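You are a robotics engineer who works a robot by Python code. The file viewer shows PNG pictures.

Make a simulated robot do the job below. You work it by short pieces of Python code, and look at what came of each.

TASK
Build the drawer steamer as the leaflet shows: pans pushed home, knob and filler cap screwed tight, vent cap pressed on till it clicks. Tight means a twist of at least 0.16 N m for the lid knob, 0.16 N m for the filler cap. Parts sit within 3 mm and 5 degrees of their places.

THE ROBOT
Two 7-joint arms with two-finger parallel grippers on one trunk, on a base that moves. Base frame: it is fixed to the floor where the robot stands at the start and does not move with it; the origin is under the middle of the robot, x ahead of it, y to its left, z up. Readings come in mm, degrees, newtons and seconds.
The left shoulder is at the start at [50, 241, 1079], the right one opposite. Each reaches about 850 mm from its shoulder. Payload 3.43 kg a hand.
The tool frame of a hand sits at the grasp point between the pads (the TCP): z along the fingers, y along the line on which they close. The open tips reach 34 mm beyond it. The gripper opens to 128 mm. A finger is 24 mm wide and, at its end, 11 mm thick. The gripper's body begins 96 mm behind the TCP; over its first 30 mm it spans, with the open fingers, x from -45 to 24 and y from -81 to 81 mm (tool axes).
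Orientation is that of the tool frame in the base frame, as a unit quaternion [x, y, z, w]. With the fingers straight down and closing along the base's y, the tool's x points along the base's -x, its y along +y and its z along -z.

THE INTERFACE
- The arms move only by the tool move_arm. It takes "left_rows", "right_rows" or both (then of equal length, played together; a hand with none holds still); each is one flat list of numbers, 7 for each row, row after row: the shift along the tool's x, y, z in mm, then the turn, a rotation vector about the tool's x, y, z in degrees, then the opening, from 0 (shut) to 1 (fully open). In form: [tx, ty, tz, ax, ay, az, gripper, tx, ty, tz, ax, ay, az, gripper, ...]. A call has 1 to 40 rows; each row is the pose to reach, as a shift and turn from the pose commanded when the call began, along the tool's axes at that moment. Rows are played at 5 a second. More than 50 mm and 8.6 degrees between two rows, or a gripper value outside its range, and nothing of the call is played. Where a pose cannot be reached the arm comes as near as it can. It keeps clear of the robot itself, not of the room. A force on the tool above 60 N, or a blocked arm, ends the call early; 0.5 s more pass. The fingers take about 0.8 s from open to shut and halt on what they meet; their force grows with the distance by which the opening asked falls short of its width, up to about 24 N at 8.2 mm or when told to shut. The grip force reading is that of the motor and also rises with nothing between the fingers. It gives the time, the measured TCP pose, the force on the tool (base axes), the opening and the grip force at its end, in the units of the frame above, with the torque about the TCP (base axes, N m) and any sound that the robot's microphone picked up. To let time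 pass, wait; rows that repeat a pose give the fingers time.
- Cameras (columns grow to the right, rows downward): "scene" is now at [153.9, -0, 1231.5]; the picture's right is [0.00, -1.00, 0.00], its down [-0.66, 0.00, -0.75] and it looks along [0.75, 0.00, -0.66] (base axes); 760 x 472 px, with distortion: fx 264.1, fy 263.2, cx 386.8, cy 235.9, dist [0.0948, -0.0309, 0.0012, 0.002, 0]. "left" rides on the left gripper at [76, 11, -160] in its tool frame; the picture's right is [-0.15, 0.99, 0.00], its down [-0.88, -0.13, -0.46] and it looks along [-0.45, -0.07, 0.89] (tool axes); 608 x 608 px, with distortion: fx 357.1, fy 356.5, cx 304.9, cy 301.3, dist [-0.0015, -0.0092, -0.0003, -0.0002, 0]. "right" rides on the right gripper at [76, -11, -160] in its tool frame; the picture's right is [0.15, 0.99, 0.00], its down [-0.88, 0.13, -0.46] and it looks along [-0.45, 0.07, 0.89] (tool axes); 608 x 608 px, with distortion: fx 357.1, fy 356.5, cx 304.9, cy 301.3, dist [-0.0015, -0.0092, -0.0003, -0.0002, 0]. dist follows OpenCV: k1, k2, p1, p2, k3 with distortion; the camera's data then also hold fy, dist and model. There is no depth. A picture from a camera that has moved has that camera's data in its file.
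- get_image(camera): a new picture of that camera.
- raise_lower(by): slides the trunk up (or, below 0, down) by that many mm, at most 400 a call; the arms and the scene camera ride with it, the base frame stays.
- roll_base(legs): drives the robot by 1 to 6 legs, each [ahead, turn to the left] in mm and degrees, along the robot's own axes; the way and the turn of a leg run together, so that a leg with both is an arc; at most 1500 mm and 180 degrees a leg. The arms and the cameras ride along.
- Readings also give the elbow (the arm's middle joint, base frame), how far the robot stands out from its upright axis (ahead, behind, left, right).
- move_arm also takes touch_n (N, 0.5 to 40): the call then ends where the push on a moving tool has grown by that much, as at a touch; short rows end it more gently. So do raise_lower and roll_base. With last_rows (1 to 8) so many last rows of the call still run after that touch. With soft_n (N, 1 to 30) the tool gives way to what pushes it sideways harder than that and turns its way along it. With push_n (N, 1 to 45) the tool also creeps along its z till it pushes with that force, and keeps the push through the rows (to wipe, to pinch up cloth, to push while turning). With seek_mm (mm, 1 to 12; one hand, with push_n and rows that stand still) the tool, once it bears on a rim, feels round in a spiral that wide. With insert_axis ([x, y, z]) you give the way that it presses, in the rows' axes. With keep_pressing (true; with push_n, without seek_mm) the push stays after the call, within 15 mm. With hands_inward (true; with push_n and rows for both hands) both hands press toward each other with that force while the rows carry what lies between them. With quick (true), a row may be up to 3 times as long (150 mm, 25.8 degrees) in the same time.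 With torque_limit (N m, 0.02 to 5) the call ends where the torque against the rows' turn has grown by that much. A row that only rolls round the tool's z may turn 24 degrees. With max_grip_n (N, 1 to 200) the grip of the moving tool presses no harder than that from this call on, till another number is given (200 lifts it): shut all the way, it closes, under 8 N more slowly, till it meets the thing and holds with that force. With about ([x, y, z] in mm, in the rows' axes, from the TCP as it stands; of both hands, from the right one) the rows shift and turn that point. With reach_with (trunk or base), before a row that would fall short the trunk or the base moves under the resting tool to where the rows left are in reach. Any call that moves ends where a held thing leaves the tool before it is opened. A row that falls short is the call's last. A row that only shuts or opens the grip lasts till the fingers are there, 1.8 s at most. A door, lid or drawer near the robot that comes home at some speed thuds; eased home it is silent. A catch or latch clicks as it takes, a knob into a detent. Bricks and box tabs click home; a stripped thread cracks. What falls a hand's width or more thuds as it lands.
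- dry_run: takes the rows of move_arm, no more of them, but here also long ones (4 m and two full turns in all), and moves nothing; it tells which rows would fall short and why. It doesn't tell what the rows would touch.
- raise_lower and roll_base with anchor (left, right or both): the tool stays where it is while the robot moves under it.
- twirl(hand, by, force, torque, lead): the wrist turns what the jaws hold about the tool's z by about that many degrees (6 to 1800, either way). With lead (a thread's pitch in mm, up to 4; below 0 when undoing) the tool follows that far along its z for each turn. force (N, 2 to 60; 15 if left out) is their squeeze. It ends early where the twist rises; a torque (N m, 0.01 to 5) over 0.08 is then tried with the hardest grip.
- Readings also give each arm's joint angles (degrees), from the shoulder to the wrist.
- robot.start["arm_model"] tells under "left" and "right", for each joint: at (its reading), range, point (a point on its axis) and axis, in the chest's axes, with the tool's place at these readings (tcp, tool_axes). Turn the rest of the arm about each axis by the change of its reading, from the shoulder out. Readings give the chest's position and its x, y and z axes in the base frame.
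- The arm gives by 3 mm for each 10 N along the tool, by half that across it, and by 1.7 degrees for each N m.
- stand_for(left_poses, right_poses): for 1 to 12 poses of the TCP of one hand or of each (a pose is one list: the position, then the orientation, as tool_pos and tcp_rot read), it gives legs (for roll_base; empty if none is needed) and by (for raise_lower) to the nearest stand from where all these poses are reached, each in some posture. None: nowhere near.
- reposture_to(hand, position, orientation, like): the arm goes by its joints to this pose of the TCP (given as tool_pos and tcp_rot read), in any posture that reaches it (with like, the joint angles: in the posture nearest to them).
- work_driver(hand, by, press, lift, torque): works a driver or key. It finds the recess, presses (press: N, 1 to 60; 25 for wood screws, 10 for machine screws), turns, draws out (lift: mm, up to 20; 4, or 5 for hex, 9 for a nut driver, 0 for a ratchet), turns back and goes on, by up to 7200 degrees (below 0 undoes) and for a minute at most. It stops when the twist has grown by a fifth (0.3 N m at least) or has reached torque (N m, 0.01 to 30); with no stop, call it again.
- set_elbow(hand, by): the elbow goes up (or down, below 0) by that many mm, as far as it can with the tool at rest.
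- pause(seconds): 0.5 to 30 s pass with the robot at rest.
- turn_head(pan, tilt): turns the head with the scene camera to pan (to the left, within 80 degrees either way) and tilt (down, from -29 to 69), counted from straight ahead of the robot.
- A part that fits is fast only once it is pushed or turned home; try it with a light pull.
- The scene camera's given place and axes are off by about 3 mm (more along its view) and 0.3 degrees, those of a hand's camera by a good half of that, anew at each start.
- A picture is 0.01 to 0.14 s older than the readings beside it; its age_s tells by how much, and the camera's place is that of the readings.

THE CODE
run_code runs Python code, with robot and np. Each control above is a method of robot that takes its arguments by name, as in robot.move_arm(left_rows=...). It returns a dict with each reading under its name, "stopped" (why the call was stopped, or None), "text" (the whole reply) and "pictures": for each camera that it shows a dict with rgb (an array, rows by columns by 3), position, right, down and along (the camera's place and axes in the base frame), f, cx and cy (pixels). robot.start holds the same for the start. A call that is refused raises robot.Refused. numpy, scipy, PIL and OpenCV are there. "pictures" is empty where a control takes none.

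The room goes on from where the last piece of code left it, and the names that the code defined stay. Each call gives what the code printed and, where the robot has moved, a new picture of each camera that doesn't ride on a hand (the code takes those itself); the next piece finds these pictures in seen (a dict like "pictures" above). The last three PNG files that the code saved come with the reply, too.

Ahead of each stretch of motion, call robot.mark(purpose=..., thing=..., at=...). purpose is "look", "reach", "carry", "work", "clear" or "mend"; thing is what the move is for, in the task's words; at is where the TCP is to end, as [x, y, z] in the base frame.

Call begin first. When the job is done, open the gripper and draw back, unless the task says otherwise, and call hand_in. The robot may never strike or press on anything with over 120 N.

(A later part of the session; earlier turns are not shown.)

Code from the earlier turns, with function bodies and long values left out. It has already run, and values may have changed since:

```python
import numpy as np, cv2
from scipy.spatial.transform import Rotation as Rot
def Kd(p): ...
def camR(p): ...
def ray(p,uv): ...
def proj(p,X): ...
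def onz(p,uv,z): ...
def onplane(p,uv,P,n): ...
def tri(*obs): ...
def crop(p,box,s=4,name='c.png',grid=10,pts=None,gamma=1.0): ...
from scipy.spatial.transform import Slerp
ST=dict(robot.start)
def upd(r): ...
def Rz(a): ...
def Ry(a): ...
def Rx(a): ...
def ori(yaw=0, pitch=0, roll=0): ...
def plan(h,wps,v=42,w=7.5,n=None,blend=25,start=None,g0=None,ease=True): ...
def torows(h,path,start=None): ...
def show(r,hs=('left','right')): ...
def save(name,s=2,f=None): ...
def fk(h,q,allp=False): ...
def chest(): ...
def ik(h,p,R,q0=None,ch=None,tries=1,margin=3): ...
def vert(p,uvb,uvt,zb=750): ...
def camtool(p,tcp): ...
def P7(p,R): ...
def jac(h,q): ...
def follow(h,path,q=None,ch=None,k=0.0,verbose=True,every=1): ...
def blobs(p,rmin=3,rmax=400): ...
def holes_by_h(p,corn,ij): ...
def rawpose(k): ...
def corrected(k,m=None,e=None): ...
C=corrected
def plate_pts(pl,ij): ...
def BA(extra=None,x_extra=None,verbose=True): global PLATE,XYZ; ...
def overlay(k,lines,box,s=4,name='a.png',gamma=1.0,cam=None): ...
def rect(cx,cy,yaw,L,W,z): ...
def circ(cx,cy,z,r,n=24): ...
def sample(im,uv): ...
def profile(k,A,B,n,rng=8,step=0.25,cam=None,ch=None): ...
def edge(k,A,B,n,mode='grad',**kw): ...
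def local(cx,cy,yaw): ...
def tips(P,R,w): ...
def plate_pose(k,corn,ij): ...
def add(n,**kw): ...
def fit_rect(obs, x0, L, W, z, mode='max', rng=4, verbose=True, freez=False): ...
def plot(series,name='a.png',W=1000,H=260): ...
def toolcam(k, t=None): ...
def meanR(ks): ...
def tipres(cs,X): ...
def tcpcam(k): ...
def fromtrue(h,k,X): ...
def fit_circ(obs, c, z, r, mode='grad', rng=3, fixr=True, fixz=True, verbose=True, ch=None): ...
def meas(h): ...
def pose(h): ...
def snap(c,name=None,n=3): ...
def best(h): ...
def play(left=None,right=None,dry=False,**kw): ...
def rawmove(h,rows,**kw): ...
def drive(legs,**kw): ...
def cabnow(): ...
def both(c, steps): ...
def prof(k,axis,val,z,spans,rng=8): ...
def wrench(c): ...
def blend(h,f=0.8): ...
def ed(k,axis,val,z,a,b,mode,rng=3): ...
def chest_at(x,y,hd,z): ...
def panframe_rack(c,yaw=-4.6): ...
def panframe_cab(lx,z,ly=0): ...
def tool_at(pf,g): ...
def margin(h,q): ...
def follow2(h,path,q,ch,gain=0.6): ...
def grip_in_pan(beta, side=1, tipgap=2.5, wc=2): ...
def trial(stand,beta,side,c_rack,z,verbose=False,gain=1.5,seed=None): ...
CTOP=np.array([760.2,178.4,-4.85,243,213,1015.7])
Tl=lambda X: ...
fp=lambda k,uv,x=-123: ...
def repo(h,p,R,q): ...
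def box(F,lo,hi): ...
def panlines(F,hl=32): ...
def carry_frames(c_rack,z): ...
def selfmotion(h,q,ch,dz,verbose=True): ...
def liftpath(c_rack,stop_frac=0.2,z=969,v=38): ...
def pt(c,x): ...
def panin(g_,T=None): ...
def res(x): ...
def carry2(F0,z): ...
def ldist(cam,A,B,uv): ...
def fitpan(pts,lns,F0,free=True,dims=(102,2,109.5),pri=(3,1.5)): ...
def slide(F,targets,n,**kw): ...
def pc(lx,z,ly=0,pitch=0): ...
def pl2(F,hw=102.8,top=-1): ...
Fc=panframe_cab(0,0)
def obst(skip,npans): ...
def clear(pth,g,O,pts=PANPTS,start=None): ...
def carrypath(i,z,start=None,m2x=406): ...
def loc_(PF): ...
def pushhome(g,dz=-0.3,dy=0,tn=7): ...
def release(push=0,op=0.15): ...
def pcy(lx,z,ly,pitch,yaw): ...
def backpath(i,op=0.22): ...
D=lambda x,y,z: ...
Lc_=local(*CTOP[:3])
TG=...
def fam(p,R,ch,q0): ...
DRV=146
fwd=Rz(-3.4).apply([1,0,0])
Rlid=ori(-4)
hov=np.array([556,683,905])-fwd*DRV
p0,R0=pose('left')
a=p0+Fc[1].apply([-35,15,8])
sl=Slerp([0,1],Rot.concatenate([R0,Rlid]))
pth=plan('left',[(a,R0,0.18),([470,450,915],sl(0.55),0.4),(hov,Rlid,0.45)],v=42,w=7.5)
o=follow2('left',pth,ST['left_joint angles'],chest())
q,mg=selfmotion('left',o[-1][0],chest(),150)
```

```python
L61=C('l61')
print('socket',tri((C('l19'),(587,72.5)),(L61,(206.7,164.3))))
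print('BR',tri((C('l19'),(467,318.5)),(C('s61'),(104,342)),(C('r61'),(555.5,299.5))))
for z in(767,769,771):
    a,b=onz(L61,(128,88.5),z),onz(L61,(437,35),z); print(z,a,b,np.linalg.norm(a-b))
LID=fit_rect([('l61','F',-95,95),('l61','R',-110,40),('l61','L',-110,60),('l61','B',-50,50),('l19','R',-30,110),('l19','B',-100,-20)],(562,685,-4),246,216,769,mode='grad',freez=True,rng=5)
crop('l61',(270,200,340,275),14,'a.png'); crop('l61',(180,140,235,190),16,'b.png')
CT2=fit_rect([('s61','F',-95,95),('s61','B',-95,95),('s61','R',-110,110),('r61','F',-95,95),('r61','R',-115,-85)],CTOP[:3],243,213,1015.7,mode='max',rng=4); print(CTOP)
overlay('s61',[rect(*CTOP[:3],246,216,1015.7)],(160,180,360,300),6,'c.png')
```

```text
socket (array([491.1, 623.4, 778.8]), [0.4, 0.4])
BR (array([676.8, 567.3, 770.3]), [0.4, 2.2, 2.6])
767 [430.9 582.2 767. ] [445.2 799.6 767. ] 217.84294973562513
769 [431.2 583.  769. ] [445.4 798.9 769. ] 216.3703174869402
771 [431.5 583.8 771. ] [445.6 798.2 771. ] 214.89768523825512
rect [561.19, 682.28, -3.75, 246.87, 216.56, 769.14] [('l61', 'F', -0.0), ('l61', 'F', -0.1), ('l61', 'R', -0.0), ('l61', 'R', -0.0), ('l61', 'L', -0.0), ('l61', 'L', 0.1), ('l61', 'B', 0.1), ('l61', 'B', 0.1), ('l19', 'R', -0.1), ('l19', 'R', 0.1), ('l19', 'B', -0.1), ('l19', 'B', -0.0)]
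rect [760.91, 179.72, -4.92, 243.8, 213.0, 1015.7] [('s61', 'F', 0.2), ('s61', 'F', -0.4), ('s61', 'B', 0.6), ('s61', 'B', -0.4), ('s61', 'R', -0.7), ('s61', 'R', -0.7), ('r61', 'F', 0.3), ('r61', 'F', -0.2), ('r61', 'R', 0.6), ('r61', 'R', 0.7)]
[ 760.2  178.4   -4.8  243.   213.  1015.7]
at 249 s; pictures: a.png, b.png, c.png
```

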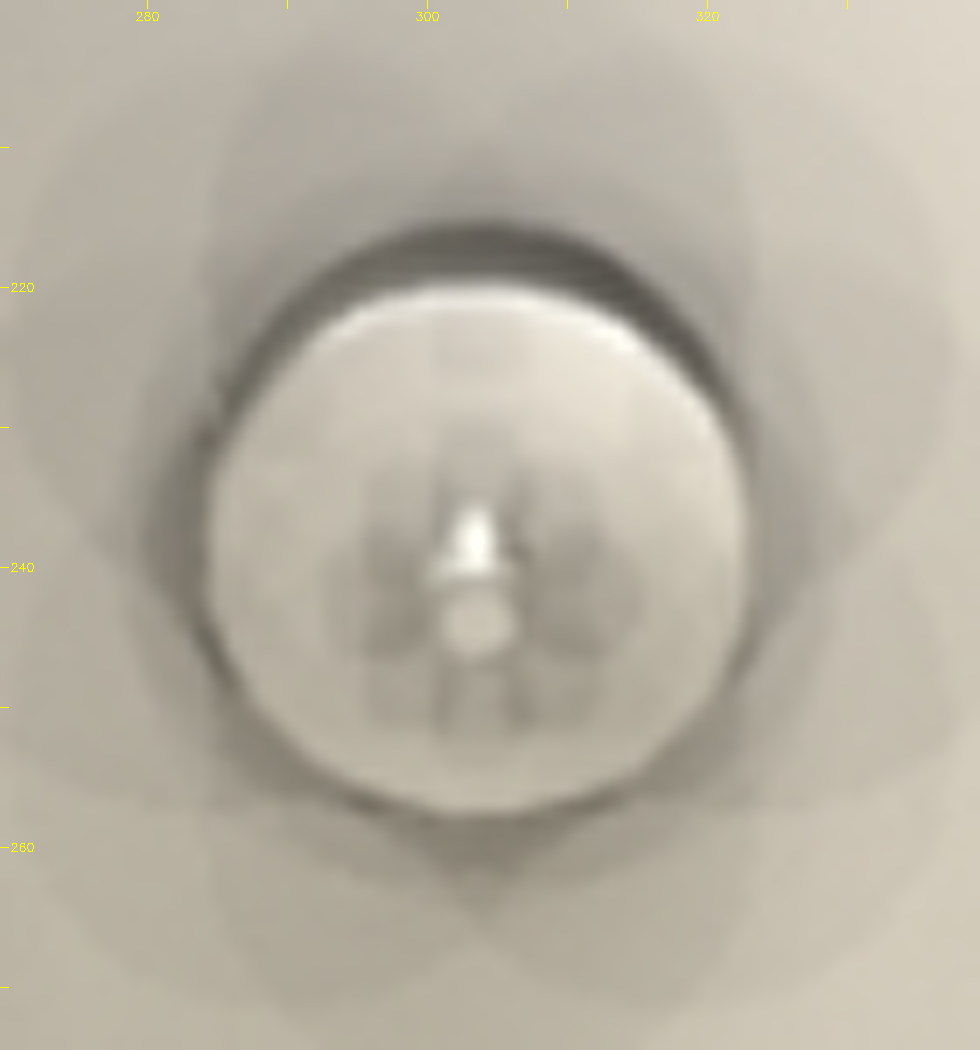

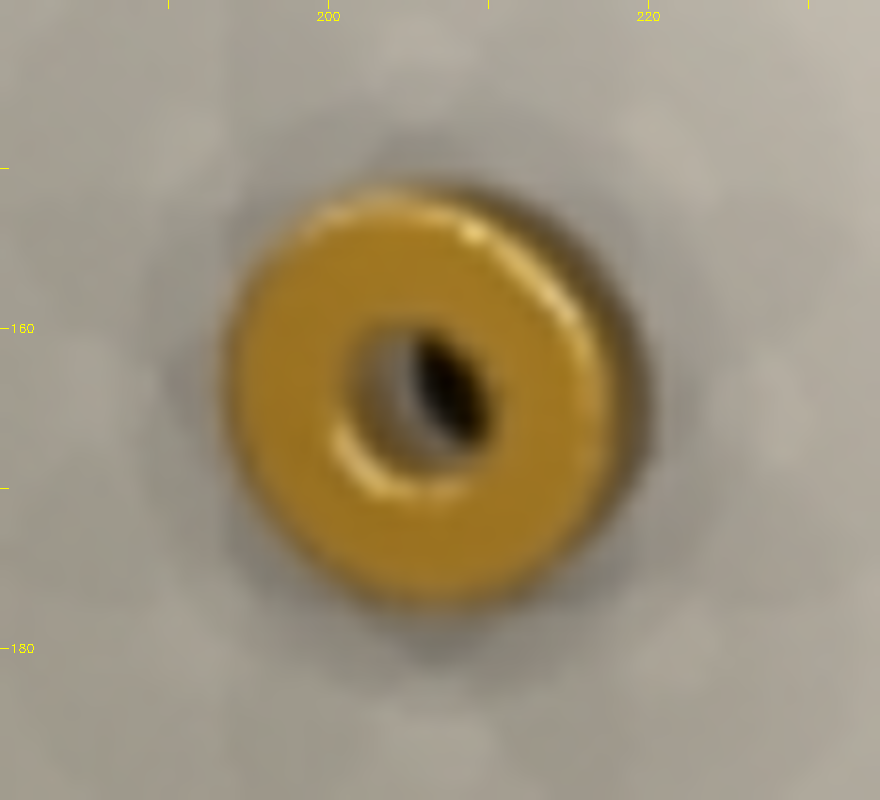

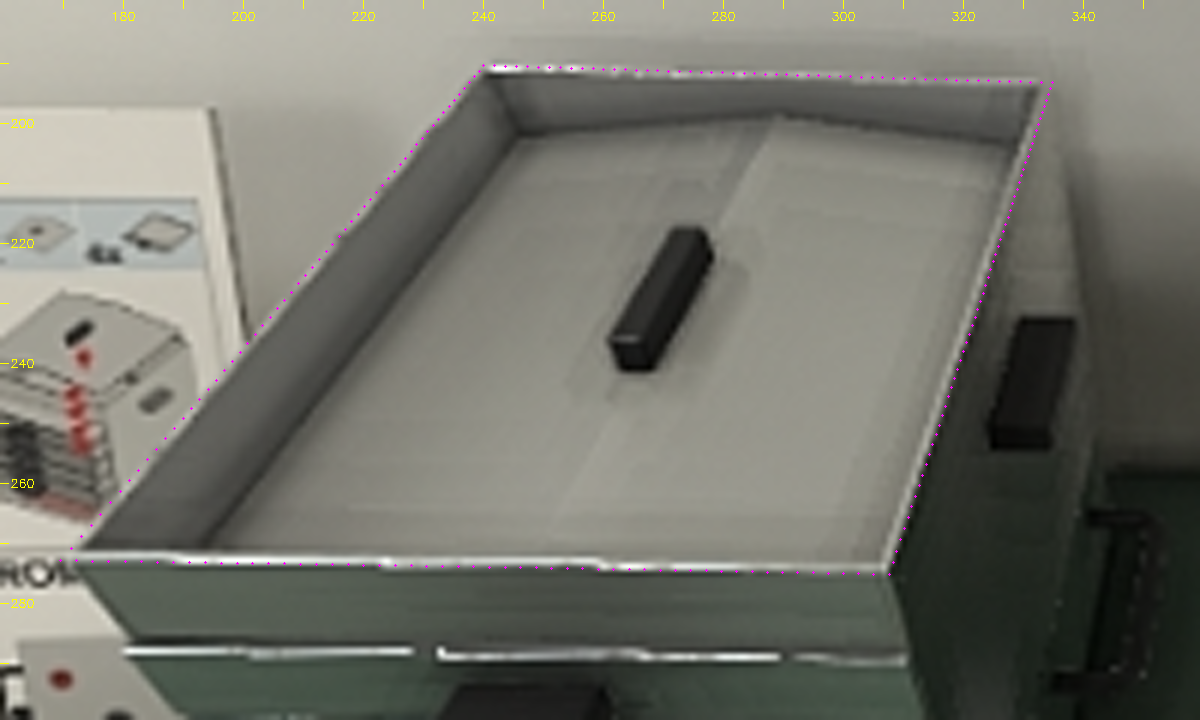

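```python
for z in(779,781,783,785,787): print(z,[onz(L61,uv,z)[:2].round(1).tolist() for uv in((303.5,219.6),(303.5,257.8),(284.3,238.5),(323,237))], 'stud',onz(L61,(303.5,244),z+14)[:2])
print('base front',onz(L61,(303.5,215.3),769.2))
print('socket',onz(L61,(205.6,164.4),778),local(*LID[:3])(0,0,0), Rz(-LID[2]).apply(onz(L61,(205.6,164.4),778)-[*LID[:2],0]))
Rlid=ori(LID[2]); gpl=np.array([LID[0],LID[1],805.6])
blend('left',0.8)
pth=plan('left',[(gpl+[0,0,28],Rlid,0.37)],v=30); r=play(left=pth,dry=True)
if 'every row is in reach' in r['text']: play(left=pth)
snap('left','l62'); overlay('l62',[circ(*LID[:2],783,16),circ(*LID[:2],769,16),rect(*LID[:3],246.5,216.5,769.2)],(0,0,608,450),2,'a.png')
```

```text
779 [[546.5, 685.4], [578.2, 678.5], [558.5, 666.7], [563.9, 698.0]] stud [561.9 682.1]
781 [[546.0, 685.5], [577.5, 678.7], [557.9, 666.9], [563.3, 698.0]] stud [561.2 682.2]
783 [[545.5, 685.6], [576.7, 678.9], [557.3, 667.2], [562.6, 698.0]] stud [560.6 682.3]
785 [[545.0, 685.7], [576.0, 679.0], [556.7, 667.4], [562.0, 698.0]] stud [559.9 682.5]
787 [[544.5, 685.8], [575.3, 679.2], [556.1, 667.6], [561.4, 698.0]] stud [559.3 682.6]
base front [545.5 685.6 769.2]
socket [490.6 622.4 778. ] [561.2 682.3   0. ] [-66.5 -64.3 778. ]
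4 rows: every row is in reach
left cmd [561.2 682.3 833.6] best [561.1 682.2 832.6] rot err [-0.05, -0.06, 0.02] elbow [320.6, 500.4, 1094.0]
stopped: None t 250.7 base [192.8, -23.5, -3.3] chest [190.4, -22.7, 1193.1]
left tool_pos=[561.1, 682.4, 833.4] tcp_rot=[0.033, 0.999, -0.001, 0.0] wrist_force=[0.4, 0.2, -1.0] torque=[0.01, 0.0, 0.03] gripper_width=51.5 finger_force=0.0 joint angles=[16.9, 69.4, -4.3, 48.4, 66.5, -86.8, -37.4]
  > left joints allow a turn about the tool's z of: [130.0, -220.0]
at 251 s; pictures: scene, a.png
```

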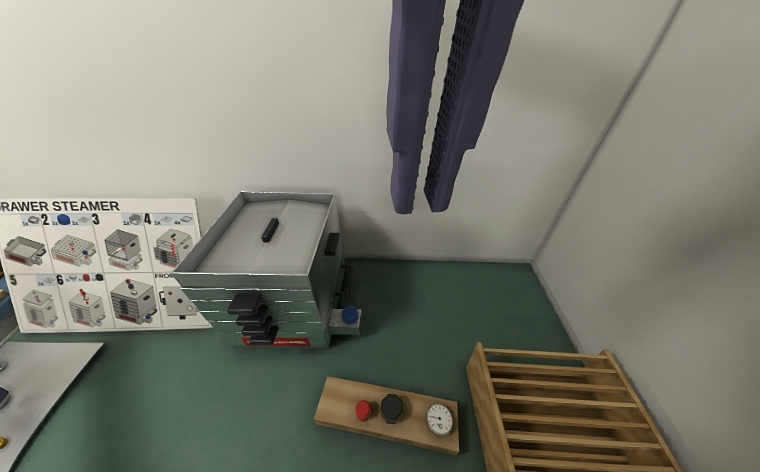

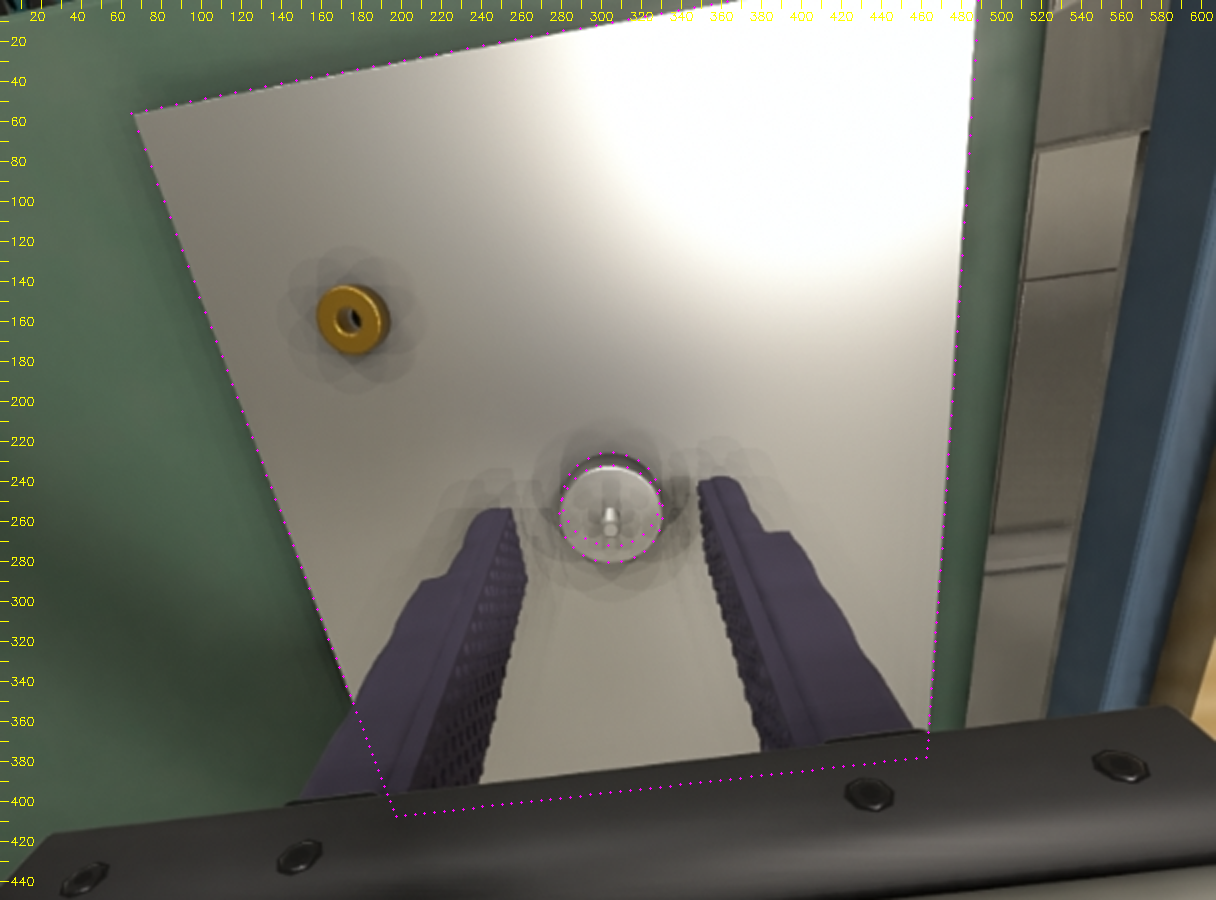

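```python
p0,R0=pose('left')
play(left=[(p0+[0,0,-d],R0,0.33) for d in(7,18,25,27)])
print(best('left')[0])
play(left=[(pose('left')[0],R0,0)])
snap('left','l63'); overlay('l63',[circ(*LID[:2],783,16),circ(*LID[:2],769,16),rect(*LID[:3],246.5,216.5,769.2)],(0,0,608,450),2,'a.png')
CTOP2=np.array([760.6,179.0,-4.88]); Rcab=ori(CTOP2[2]); p0,R0=pose('left')
pth=plan('left',[(p0+[0,0,45],R0,0),([585,520,1050],R0,0),([640,330,1088],Rcab,0),([CTOP2[0],CTOP2[1],1078],Rcab,0)],v=34)
r=play(left=pth,dry=True)
o=follow2('left',pth,ST['left_joint angles'],chest())
for p,x_ in zip(pth,o): print(p[0],x_[0].round(0),x_[1].round(0),round(x_[2],1))
```

```text
left cmd [561.2 682.3 806.6] best [560.8 682.  805.9] rot err [-0.04, -0.01, 0.02] elbow [331.4, 496.2, 1081.5]
stopped: None t 251.8 base [192.8, -23.5, -3.3] chest [190.5, -22.7, 1193.1]
left tool_pos=[560.8, 682.3, 805.8] tcp_rot=[0.033, 0.999, -0.001, 0.0] wrist_force=[0.6, 0.1, 1.0] torque=[0.02, 0.03, -0.02] gripper_width=42.5 finger_force=0.0 joint angles=[19.3, 66.6, -6.1, 44.2, 64.5, -84.2, -39.5]
  > left joints allow a turn about the tool's z of: [130.0, -220.0]
[560.8 682.  805.9]
left cmd [561.2 682.3 806.6] best [560.9 681.7 806. ] rot err [-0.11, -0.01, 0.02] elbow [331.4, 496.2, 1081.5]
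stopped: None t 252.8 base [192.8, -23.4, -3.3] chest [190.5, -22.6, 1193.1]
left tool_pos=[560.9, 682.0, 805.9] tcp_rot=[0.033, 0.999, -0.002, 0.0] wrist_force=[-0.3, 1.0, -0.3] torque=[0.03, -0.01, 0.0] gripper_width=31.2 finger_force=23.6 joint angles=[19.3, 66.6, -6.1, 44.3, 64.5, -84.2, -39.5]
  > left joints allow a turn about the tool's z of: [130.0, -220.0]
23 rows: every row is in reach
[561.2 682.3 813.4] [ 18.  68.  -5.  46.  65. -85. -39.] [ 327.  497. 1085.] 0.0
[561.3 681.7 833.7] [ 17.  70.  -4.  49.  67. -87. -37.] [ 321.  502. 1094.] 0.0
[562.7 672.  862.5] [ 12.  73.  -2.  55.  70. -89. -33.] [ 310.  509. 1109.] 0.0
[565.7 651.6 889.1] [  5.  77.   3.  63.  74. -91. -27.] [ 298.  515. 1125.] 0.0
[568.8 630.2 915.3] [ -3.  80.  10.  70.  78. -93. -22.] [ 290.  519. 1140.] 0.0
[572.  608.7 941.5] [ -7.  81.  16.  76.  79. -96. -17.] [ 286.  521. 1148.] 0.0
[575.1 587.3 967.7] [  -9.   82.   20.   81.   80. -100.  -13.] [ 286.  522. 1156.] 0.0
[578.3 565.9 993.9] [  -9.   84.   22.   84.   83. -102.   -8.] [ 287.  523. 1168.] 0.0
[ 581.4  544.4 1020.1] [  -9.   88.   23.   88.   87. -104.   -4.] [ 290.  524. 1185.] 0.0
[ 585.4  521.5 1043.5] [  -9.   92.   22.   90.   92. -104.    0.] [ 293.  523. 1208.] 0.0
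[ 593.   492.4 1055.5] [ -10.   97.   21.   93.   98. -100.    5.] [ 299.  520. 1235.] 0.0
[ 602.3  460.3 1061.9] [-14. 103.  21.  96. 103. -96.  10.] [ 308.  513. 1263.] 0.0
[ 611.6  428.3 1068.3] [-17. 109.  23.  98. 108. -92.  14.] [ 321.  503. 1289.] 0.0
[ 620.8  396.2 1074.8] [-21. 114.  25.  99. 112. -88.  17.] [ 335.  491. 1312.] 0.0
[ 630.1  364.1 1081.2] [-24. 119.  27. 100. 116. -86.  21.] [ 351.  476. 1331.] 0.0
[ 641.5  333.  1086.2] [-28. 124.  30. 100. 119. -83.  23.] [ 370.  459. 1348.] 0.0
[ 659.8  305.2 1086.4] [-33. 130.  34.  97. 122. -81.  25.] [ 393.  439. 1358.] 0.0
[ 681.   278.6 1084.6] [-38. 135.  37.  93. 124. -80.  26.] [ 418.  418. 1362.] 0.0
[ 702.2  252.1 1082.8] [-43. 139.  41.  88. 125. -79.  27.] [ 442.  396. 1362.] 0.0
[ 723.4  225.6 1081.1] [-47. 144.  44.  82. 126. -80.  28.] [ 465.  373. 1359.] 0.0
[ 743.6  200.3 1079.4] [-55. 147.  54.  76. 122. -84.  30.] [ 489.  359. 1338.] 0.0
[ 756.3  184.3 1078.4] [-64. 147.  68.  72. 113. -90.  33.] [ 509.  355. 1305.] 0.0
[ 760.6  179.  1078. ] [-64. 147.  68.  72. 112. -89.  34.] [ 509.  355. 1305.] 4.2
at 253 s; pictures: scene, a.png
```

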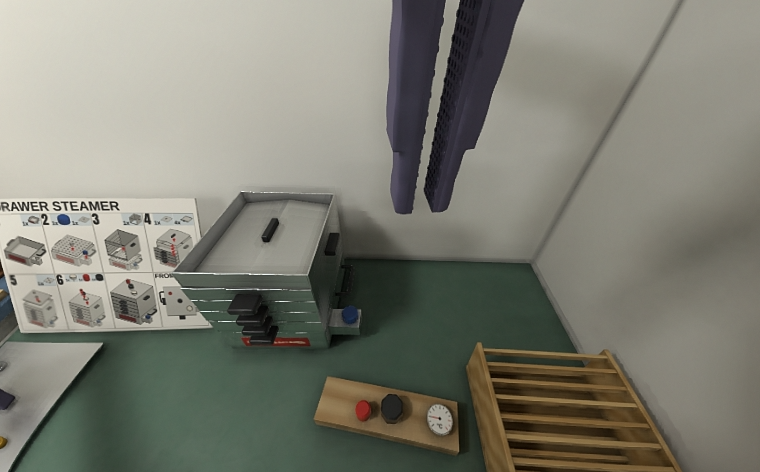

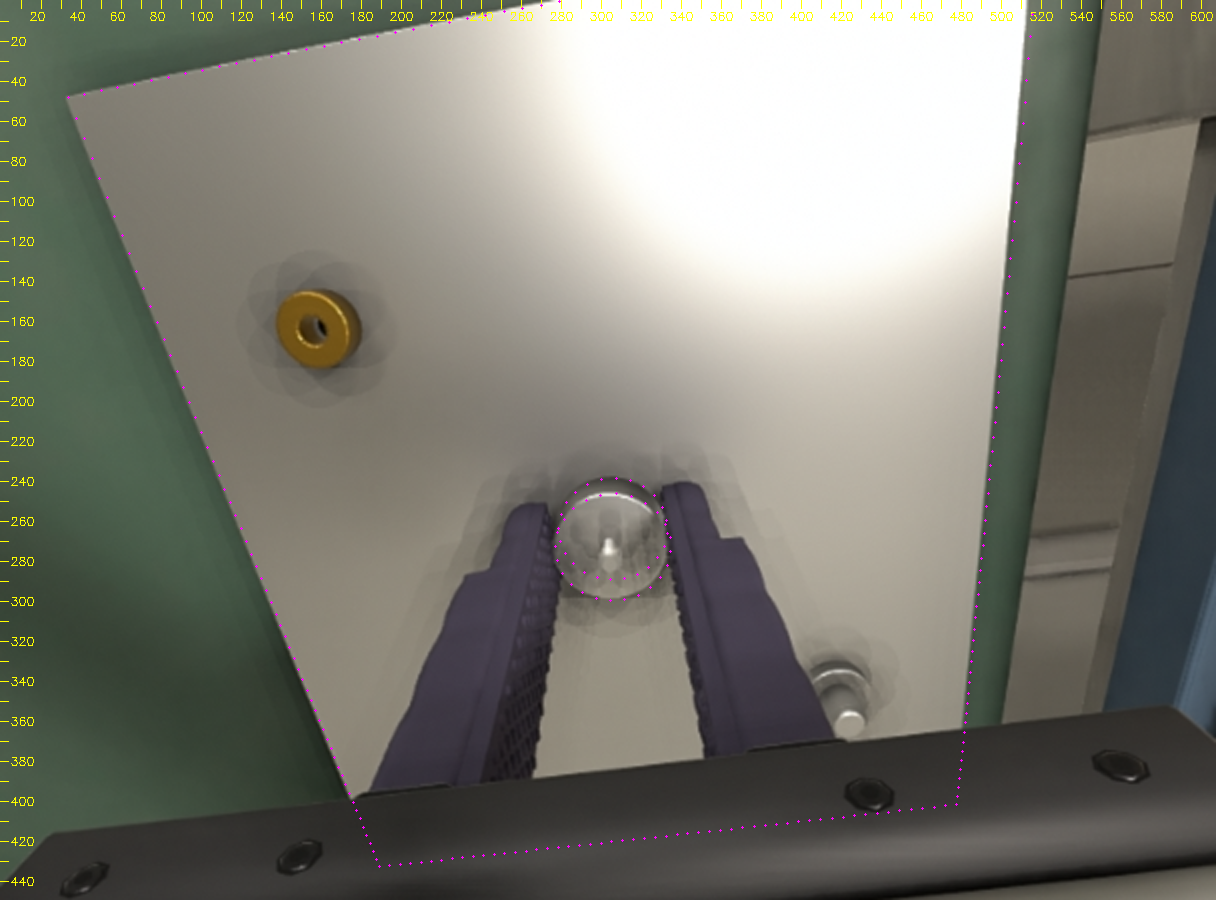

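```python
robot.mark(purpose='carry',thing='lid',at=[CTOP2[0],CTOP2[1],1054])
play(left=[(p0+[0,0,d],R0,0) for d in(6,20,32,36)])
q,mg=selfmotion('left',ST['left_joint angles'],chest(),105); print(q,mg)
def lidpath():
    p0,R0=pose('left')
    return plan('left',[([585,520,1040],R0,0),([640,330,1088],Rcab,0),([CTOP2[0],CTOP2[1],1076],Rcab,0)],v=34)
pth=lidpath(); o=follow2('left',pth,q,chest())
for p,x_ in list(zip(pth,o))[::2]: print(p[0],x_[0].round(0),x_[1].round(0),round(x_[2],1))
snap('left','l64'); overlay('l64',[rect(*LID[:3],246.5,216.5,769.2+best('left')[0][2]-806)],(0,0,608,450),2,'a.png')
```

```text
left cmd [561.2 682.3 842.6] best [561.7 681.3 843.3] rot err [-0.14, 0.08, -0.0] elbow [322.7, 503.4, 1102.5]
stopped: None t 254.1 base [192.8, -23.5, -3.3] chest [190.7, -22.2, 1193.1]
left tool_pos=[560.8, 681.7, 842.4] tcp_rot=[0.033, 0.999, -0.002, -0.001] wrist_force=[0.1, 0.1, -4.0] torque=[-0.01, -0.02, 0.02] gripper_width=31.2 finger_force=23.8 joint angles=[17.0, 70.2, -3.7, 49.3, 66.6, -88.1, -37.0]
  > left joints allow a turn about the tool's z of: [130.0, -220.0]
      [ 17.  71.  -5.  49.  68. -88. -37.] 0
      [ 25.  78. -29.  49.  84. -80. -35.] 34
      [ 41.  81. -54.  49.  94. -76. -35.] 54
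      [ 60.  82. -79.  49. 100. -73. -35.] 67
      [  79.   82. -104.   49.  106.  -70.  -36.] 78
      [  97.   81. -129.   49.  113.  -67.  -37.] 90
[ 111.4   77.4 -152.6   49.3  123.5  -63.3  -39.2] [ 58.6  64.7  -5.6  47.3  40.5  27.4 132.8]
[562.1 676.2 850. ] [ 110.   81. -143.   53.  114.  -66.  -35.] [ 334.  516. 1198.] 0.0
[567.9 636.8 897.9] [ 114.   89. -126.   68.   95.  -79.  -22.] [ 295.  524. 1190.] 0.0
[574.2 593.8 950.2] [ 115.   92. -115.   79.   89.  -90.  -13.] [ 281.  525. 1188.] 0.0
[ 580.5  550.8 1002.5] [ 117.   92. -108.   87.   89.  -99.   -5.] [ 285.  525. 1192.] 0.0
[ 590.3  501.8 1044.2] [ 120.   88. -105.   93.   92. -105.    4.] [ 301.  523. 1203.] 0.0
[ 608.6  438.5 1060.6] [ 121.   82. -105.   98.   96. -104.   15.] [ 328.  516. 1220.] 0.0
[ 627.   375.1 1076.6] [ 122.   74. -106.  100.  101. -103.   25.] [ 364.  502. 1243.] 0.0
[ 652.5  314.7 1086.6] [ 122.   64. -107.   98.  105.  -99.   32.] [ 405.  477. 1269.] 0.0
[ 694.6  261.6 1082.6] [ 119.   52. -108.   90.  107.  -95.   35.] [ 452.  436. 1287.] 0.0
[ 737.   208.6 1078.3] [ 116.   40. -108.   79.  109.  -92.   35.] [ 494.  385. 1295.] 0.0
[ 760.6  179.  1076. ] [ 114.   32. -109.   71.  110.  -92.   34.] [ 515.  351. 1296.] 0.0
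at 254 s; pictures: scene, a.png
```

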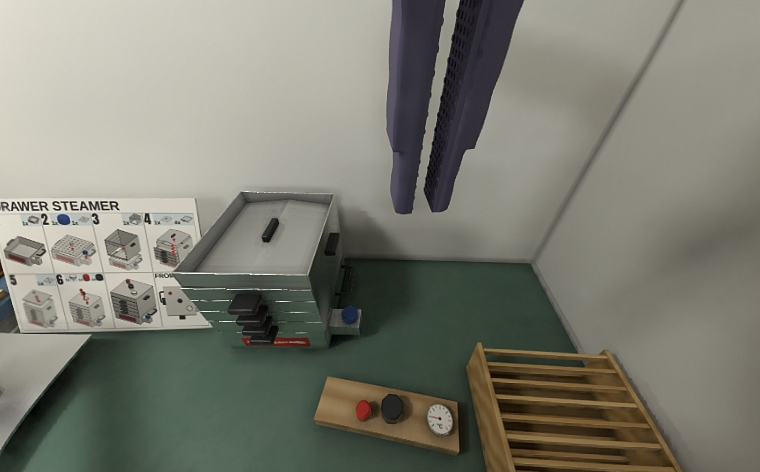

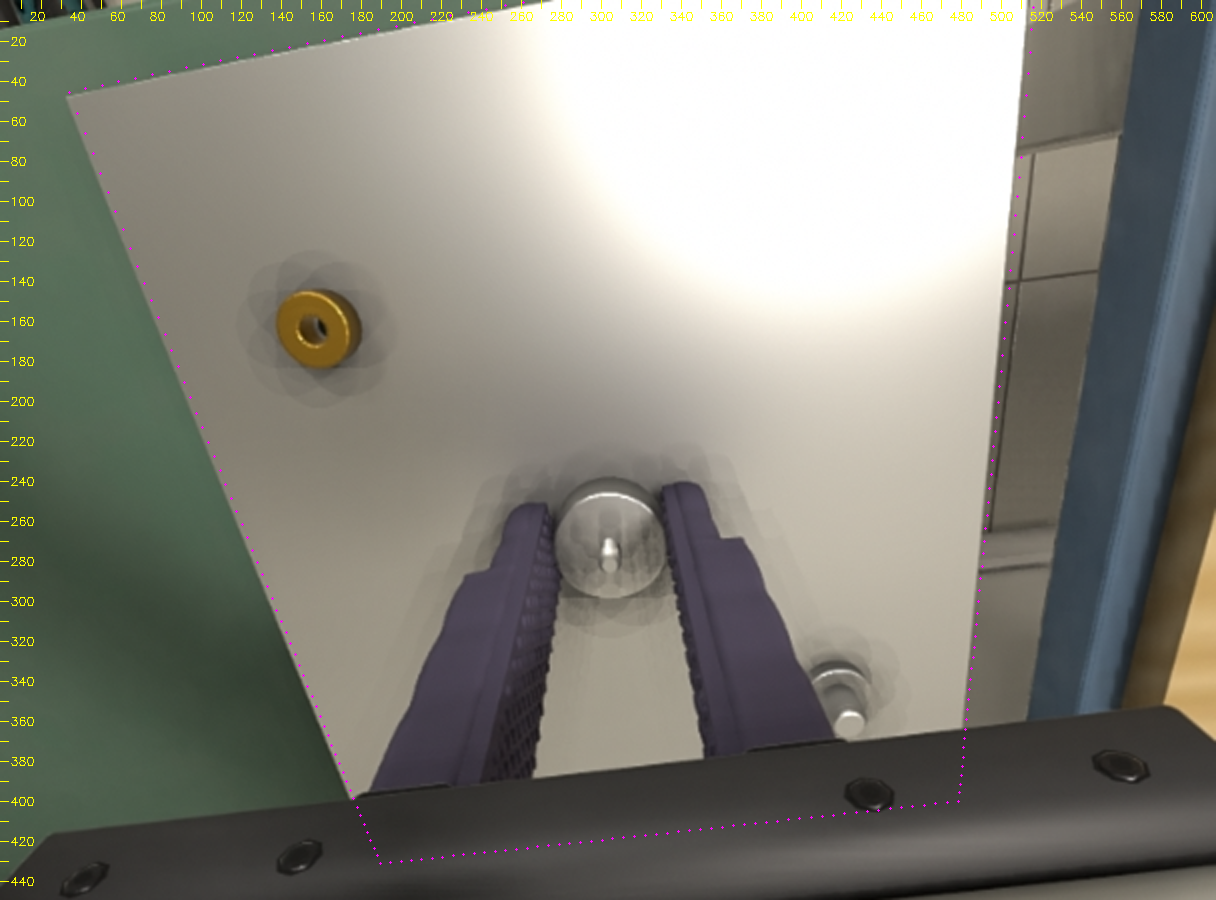

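```python
r=upd(robot.set_elbow(hand='left',by=80)); show(r,['left']); print(ST['left_elbow'])
pth=lidpath(); o=follow2('left',pth,ST['left_joint angles'],chest()); print(o[-1][0].round(),np.min([margin('left',a[0]) for a in o],0).round())
r=play(left=pth,dry=True)
if 'every row is in reach' in r['text'] and o[-1][0][0]>60:
    play(left=pth)
    snap('left','l65'); snap('scene','s65'); snap('right','r65')
    T=best('left'); zl=T[0][2]-36.8
    crop('s65',(150,160,360,310),6,'a.png'); crop('r65',(350,260,540,420),6,'b.png'); save('l65',2,'c.png')
```

```text
stopped: None t 256.7 base [192.8, -23.5, -3.3] chest [190.6, -22.4, 1195.7]
left tool_pos=[560.9, 681.6, 842.0] tcp_rot=[0.033, 0.999, -0.001, 0.0] wrist_force=[0.2, 0.7, -4.6] torque=[-0.01, -0.02, 0.01] gripper_width=31.2 finger_force=24.2 joint angles=[70.2, 82.1, -93.9, 49.1, 104.0, -70.6, -35.7]
[329.6, 514.1, 1175.0]
[104.  34. -92.  71.  99. -99.  36.] [ 66.  55.  53.  44.  62.   5. 135.]
21 rows: every row is in reach
left cmd [ 760.6  179.  1076. ] best [ 761.6  178.1 1074.6] rot err [-0.06, 0.14, 0.24] elbow [530.3, 352.6, 1233.8]
stopped: None t 261.9 base [192.8, -23.5, -3.3] chest [190.6, -23.0, 1193.9]
left tool_pos=[762.0, 178.0, 1075.1] tcp_rot=[0.041, 0.999, -0.001, -0.002] wrist_force=[0.1, 0.0, -4.6] torque=[0.01, -0.04, -0.03] gripper_width=31.2 finger_force=23.7 joint angles=[98.1, 33.4, -81.3, 70.0, 92.1, -104.7, 36.2]
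  > left joints allow a turn about the tool's z of: [200.0, -130.0]
at 262 s; pictures: scene, a.png, b.png, c.png
```

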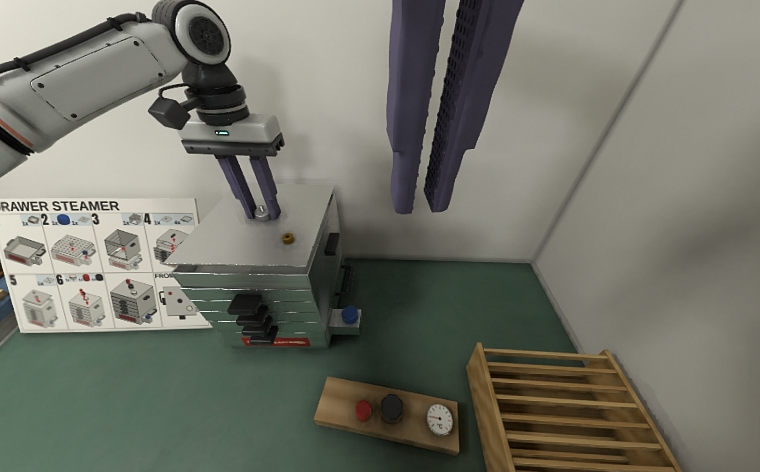

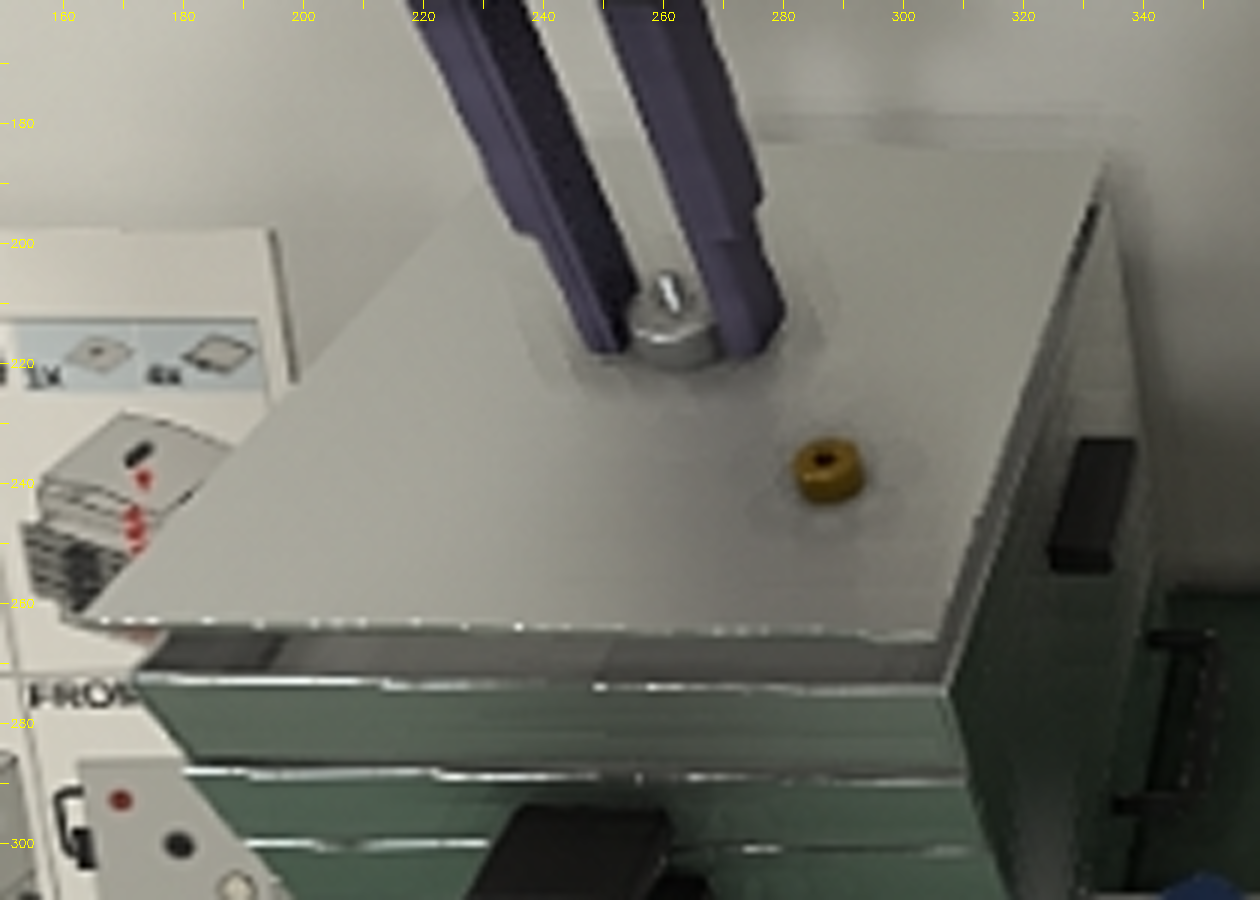

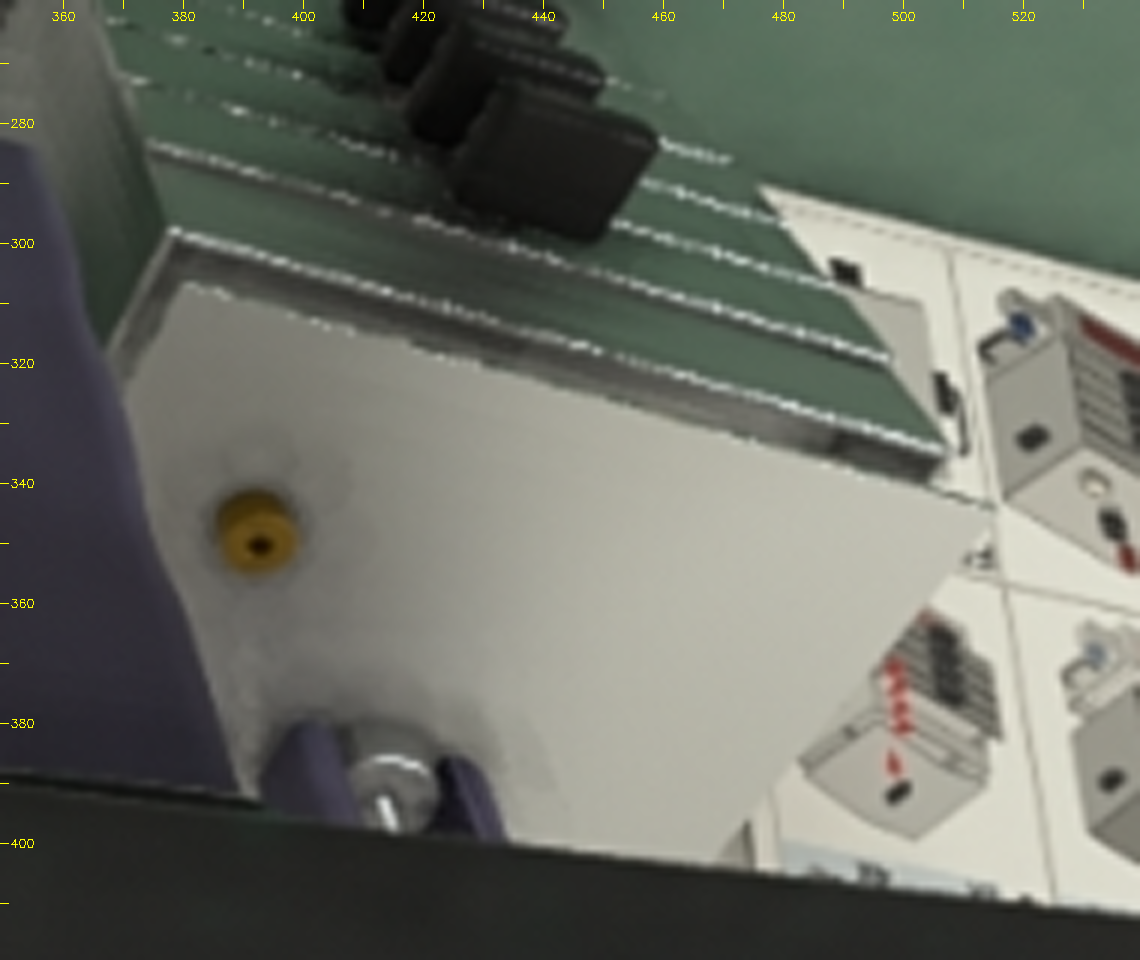

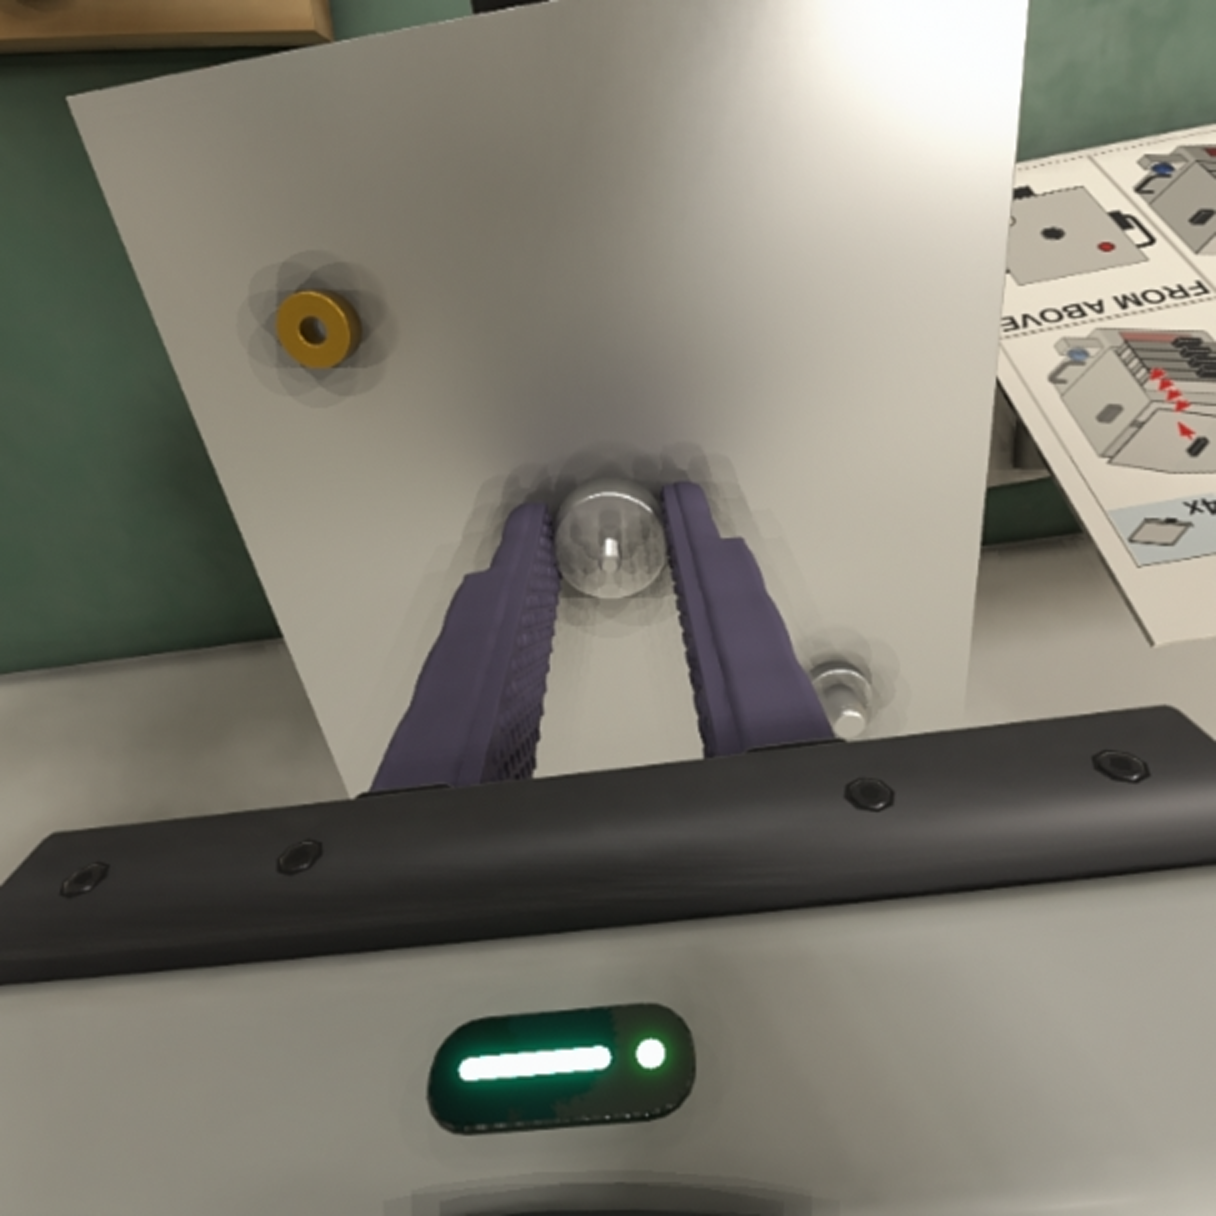

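```python
F2=(np.array([*CTOP2[:2],0]),Rz(CTOP2[2])); lc=lambda X:F2[1].inv().apply(X-F2[0]).round(1).tolist()
zl=T[0][2]-36.8
for k,ptsL,ptsC in(('s65',[(162.3,263.2),(305.5,266),(333.7,185)],[(172,272.6),(307.3,275),(334,194)]),('r65',[(515.7,344),(380,306.3)],[(507.5,334.5),(378,297.3)])):
    print(k,'lid',[lc(onz(C(k),uv,zl)) for uv in ptsL]); print(k,'cab',[lc(onz(C(k),uv,1015.7)) for uv in ptsC])
Lt=local(*CTOP2); ex=Rz(CTOP2[2]).apply([1,0,0]); ey=Rz(CTOP2[2]).apply([0,1,0])
for k in('s65','r65'):
    print(k,'front lid',[ed(k,'x',-123,zl,a,a+60,'max',4) for a in(-100,-30,40)],'cab',[ed(k,'x',-122,1015.7,a,a+60,'max',4) for a in(-100,-30,40)])
print('right lid',[ed('s65','y',-108,zl,a,a+60,'up',4) for a in(-115,-50)],'cab',[ed('s65','y',-108,1015.7,a,a+60,'up',3) for a in(-115,-50)])
x=fit_rect([('l65','F',-100,5),('l65','R',-110,90),('l65','L',-80,70)],(T[0][0],T[0][1],-4.7),246.5,216.5,zl,mode='grad',rng=3); print(lc(np.array([x[0],x[1],0])),x[2]-CTOP2[2])
overlay('s65',[rect(*CTOP2,246,216,1015.7),rect(*CTOP2,246.5,216.5,zl)],(150,240,330,290),7,'a.png')
```

```text
s65 lid [[-122.3, 106.9, 1037.8], [-122.5, -109.4, 1037.8], [122.9, -109.0, 1037.8]]
s65 cab [[-122.2, 104.0, 1015.7], [-122.3, -108.0, 1015.7], [120.0, -107.3, 1015.7]]
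r65 lid [[-123.0, 107.7, 1037.8], [-121.5, -107.7, 1037.8]]
r65 cab [[-122.8, 106.6, 1015.7], [-122.4, -106.4, 1015.7]]
s65 front lid [-120.1, -119.7, -120.3] cab [-122.0, -122.7, -122.2]
r65 front lid [-120.1, -119.6, -120.0] cab [-121.7, -122.2, -122.4]
right lid [-109.5, -109.1] cab [-108.5, -108.5]
rect [761.29, 178.27, -4.54, 246.5, 216.0, 1037.82] [('l65', 'F', 0.0), ('l65', 'F', -0.0), ('l65', 'R', 0.1), ('l65', 'R', -0.0), ('l65', 'L', -0.1), ('l65', 'L', 0.0)]
[0.7, -0.7, 0.0] 0.34369494977974924
at 262 s; pictures: a.png
```

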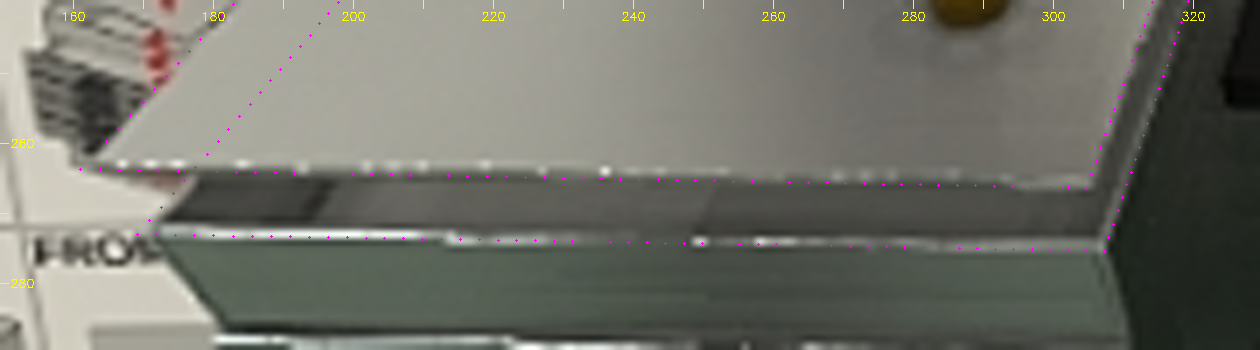

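```python
p0,R0=pose('left'); R1=Rz(-0.15)*R0; d=np.array([-0.9,0.5,0])
play(left=[(p0+d*0.7+[0,0,-4],R1,0),(p0+d+[0,0,-8.5],R1,0),(p0+d+[0,0,-10],R1,0)])
def lidcheck(n):
    snap('left','l%d'%n); snap('scene','s%d'%n); snap('right','r%d'%n); T=best('left'); zl=T[0][2]-36.8
    for k in('s%d'%n,'r%d'%n):
        print(k,'front lid',[ed(k,'x',-121,zl,a,a+60,'max',3) for a in(-100,-30,40)],'cab',[ed(k,'x',-122,1015.7,a,a+60,'max',2.5) for a in(-100,-30,40)])
    x=fit_rect([('l%d'%n,'F',-100,5),('l%d'%n,'R',-110,90),('l%d'%n,'L',-80,70)],(T[0][0],T[0][1],-4.7),246.5,216.5,zl,mode='grad',rng=3); print(lc(np.array([x[0],x[1],zl])),x[2]-CTOP2[2])
    overlay('s%d'%n,[rect(*CTOP2,246,216,1015.7),rect(*CTOP2,246.5,216.5,zl)],(150,175,350,295),6,'a.png'); crop('r%d'%n,(360,280,530,360),7,'b.png')
lidcheck(66)
```

```text
left cmd [ 759.7  179.5 1066. ] best [ 760.6  179.4 1066.2] rot err [-0.02, 0.16, -0.16] elbow [530.9, 355.3, 1231.5]
stopped: None t 263.0 base [192.8, -23.5, -3.3] chest [190.6, -23.0, 1193.9]
left tool_pos=[760.6, 179.3, 1065.9] tcp_rot=[0.046, 0.999, -0.001, -0.002] wrist_force=[1.1, 0.6, -4.6] torque=[-0.01, 0.0, -0.04] gripper_width=31.2 finger_force=24.1 joint angles=[97.2, 34.0, -81.4, 71.1, 91.8, -103.9, 36.0]
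  > left joints allow a turn about the tool's z of: [200.0, -130.0]
s66 front lid [-122.9, -120.7, -120.8] cab [-122.2, -122.8, -122.3]
r66 front lid [-123.5, -122.4, -121.9] cab [-123.4, -123.9, -123.8]
rect [760.24, 179.64, -5.0, 246.5, 216.32, 1029.4] [('l66', 'F', -0.0), ('l66', 'F', 0.0), ('l66', 'R', 0.0), ('l66', 'R', -0.0), ('l66', 'L', -0.1), ('l66', 'L', 0.1)]
[-0.4, 0.6, 1029.4] -0.12219691203281258
at 263 s; pictures: scene, a.png, b.png
```

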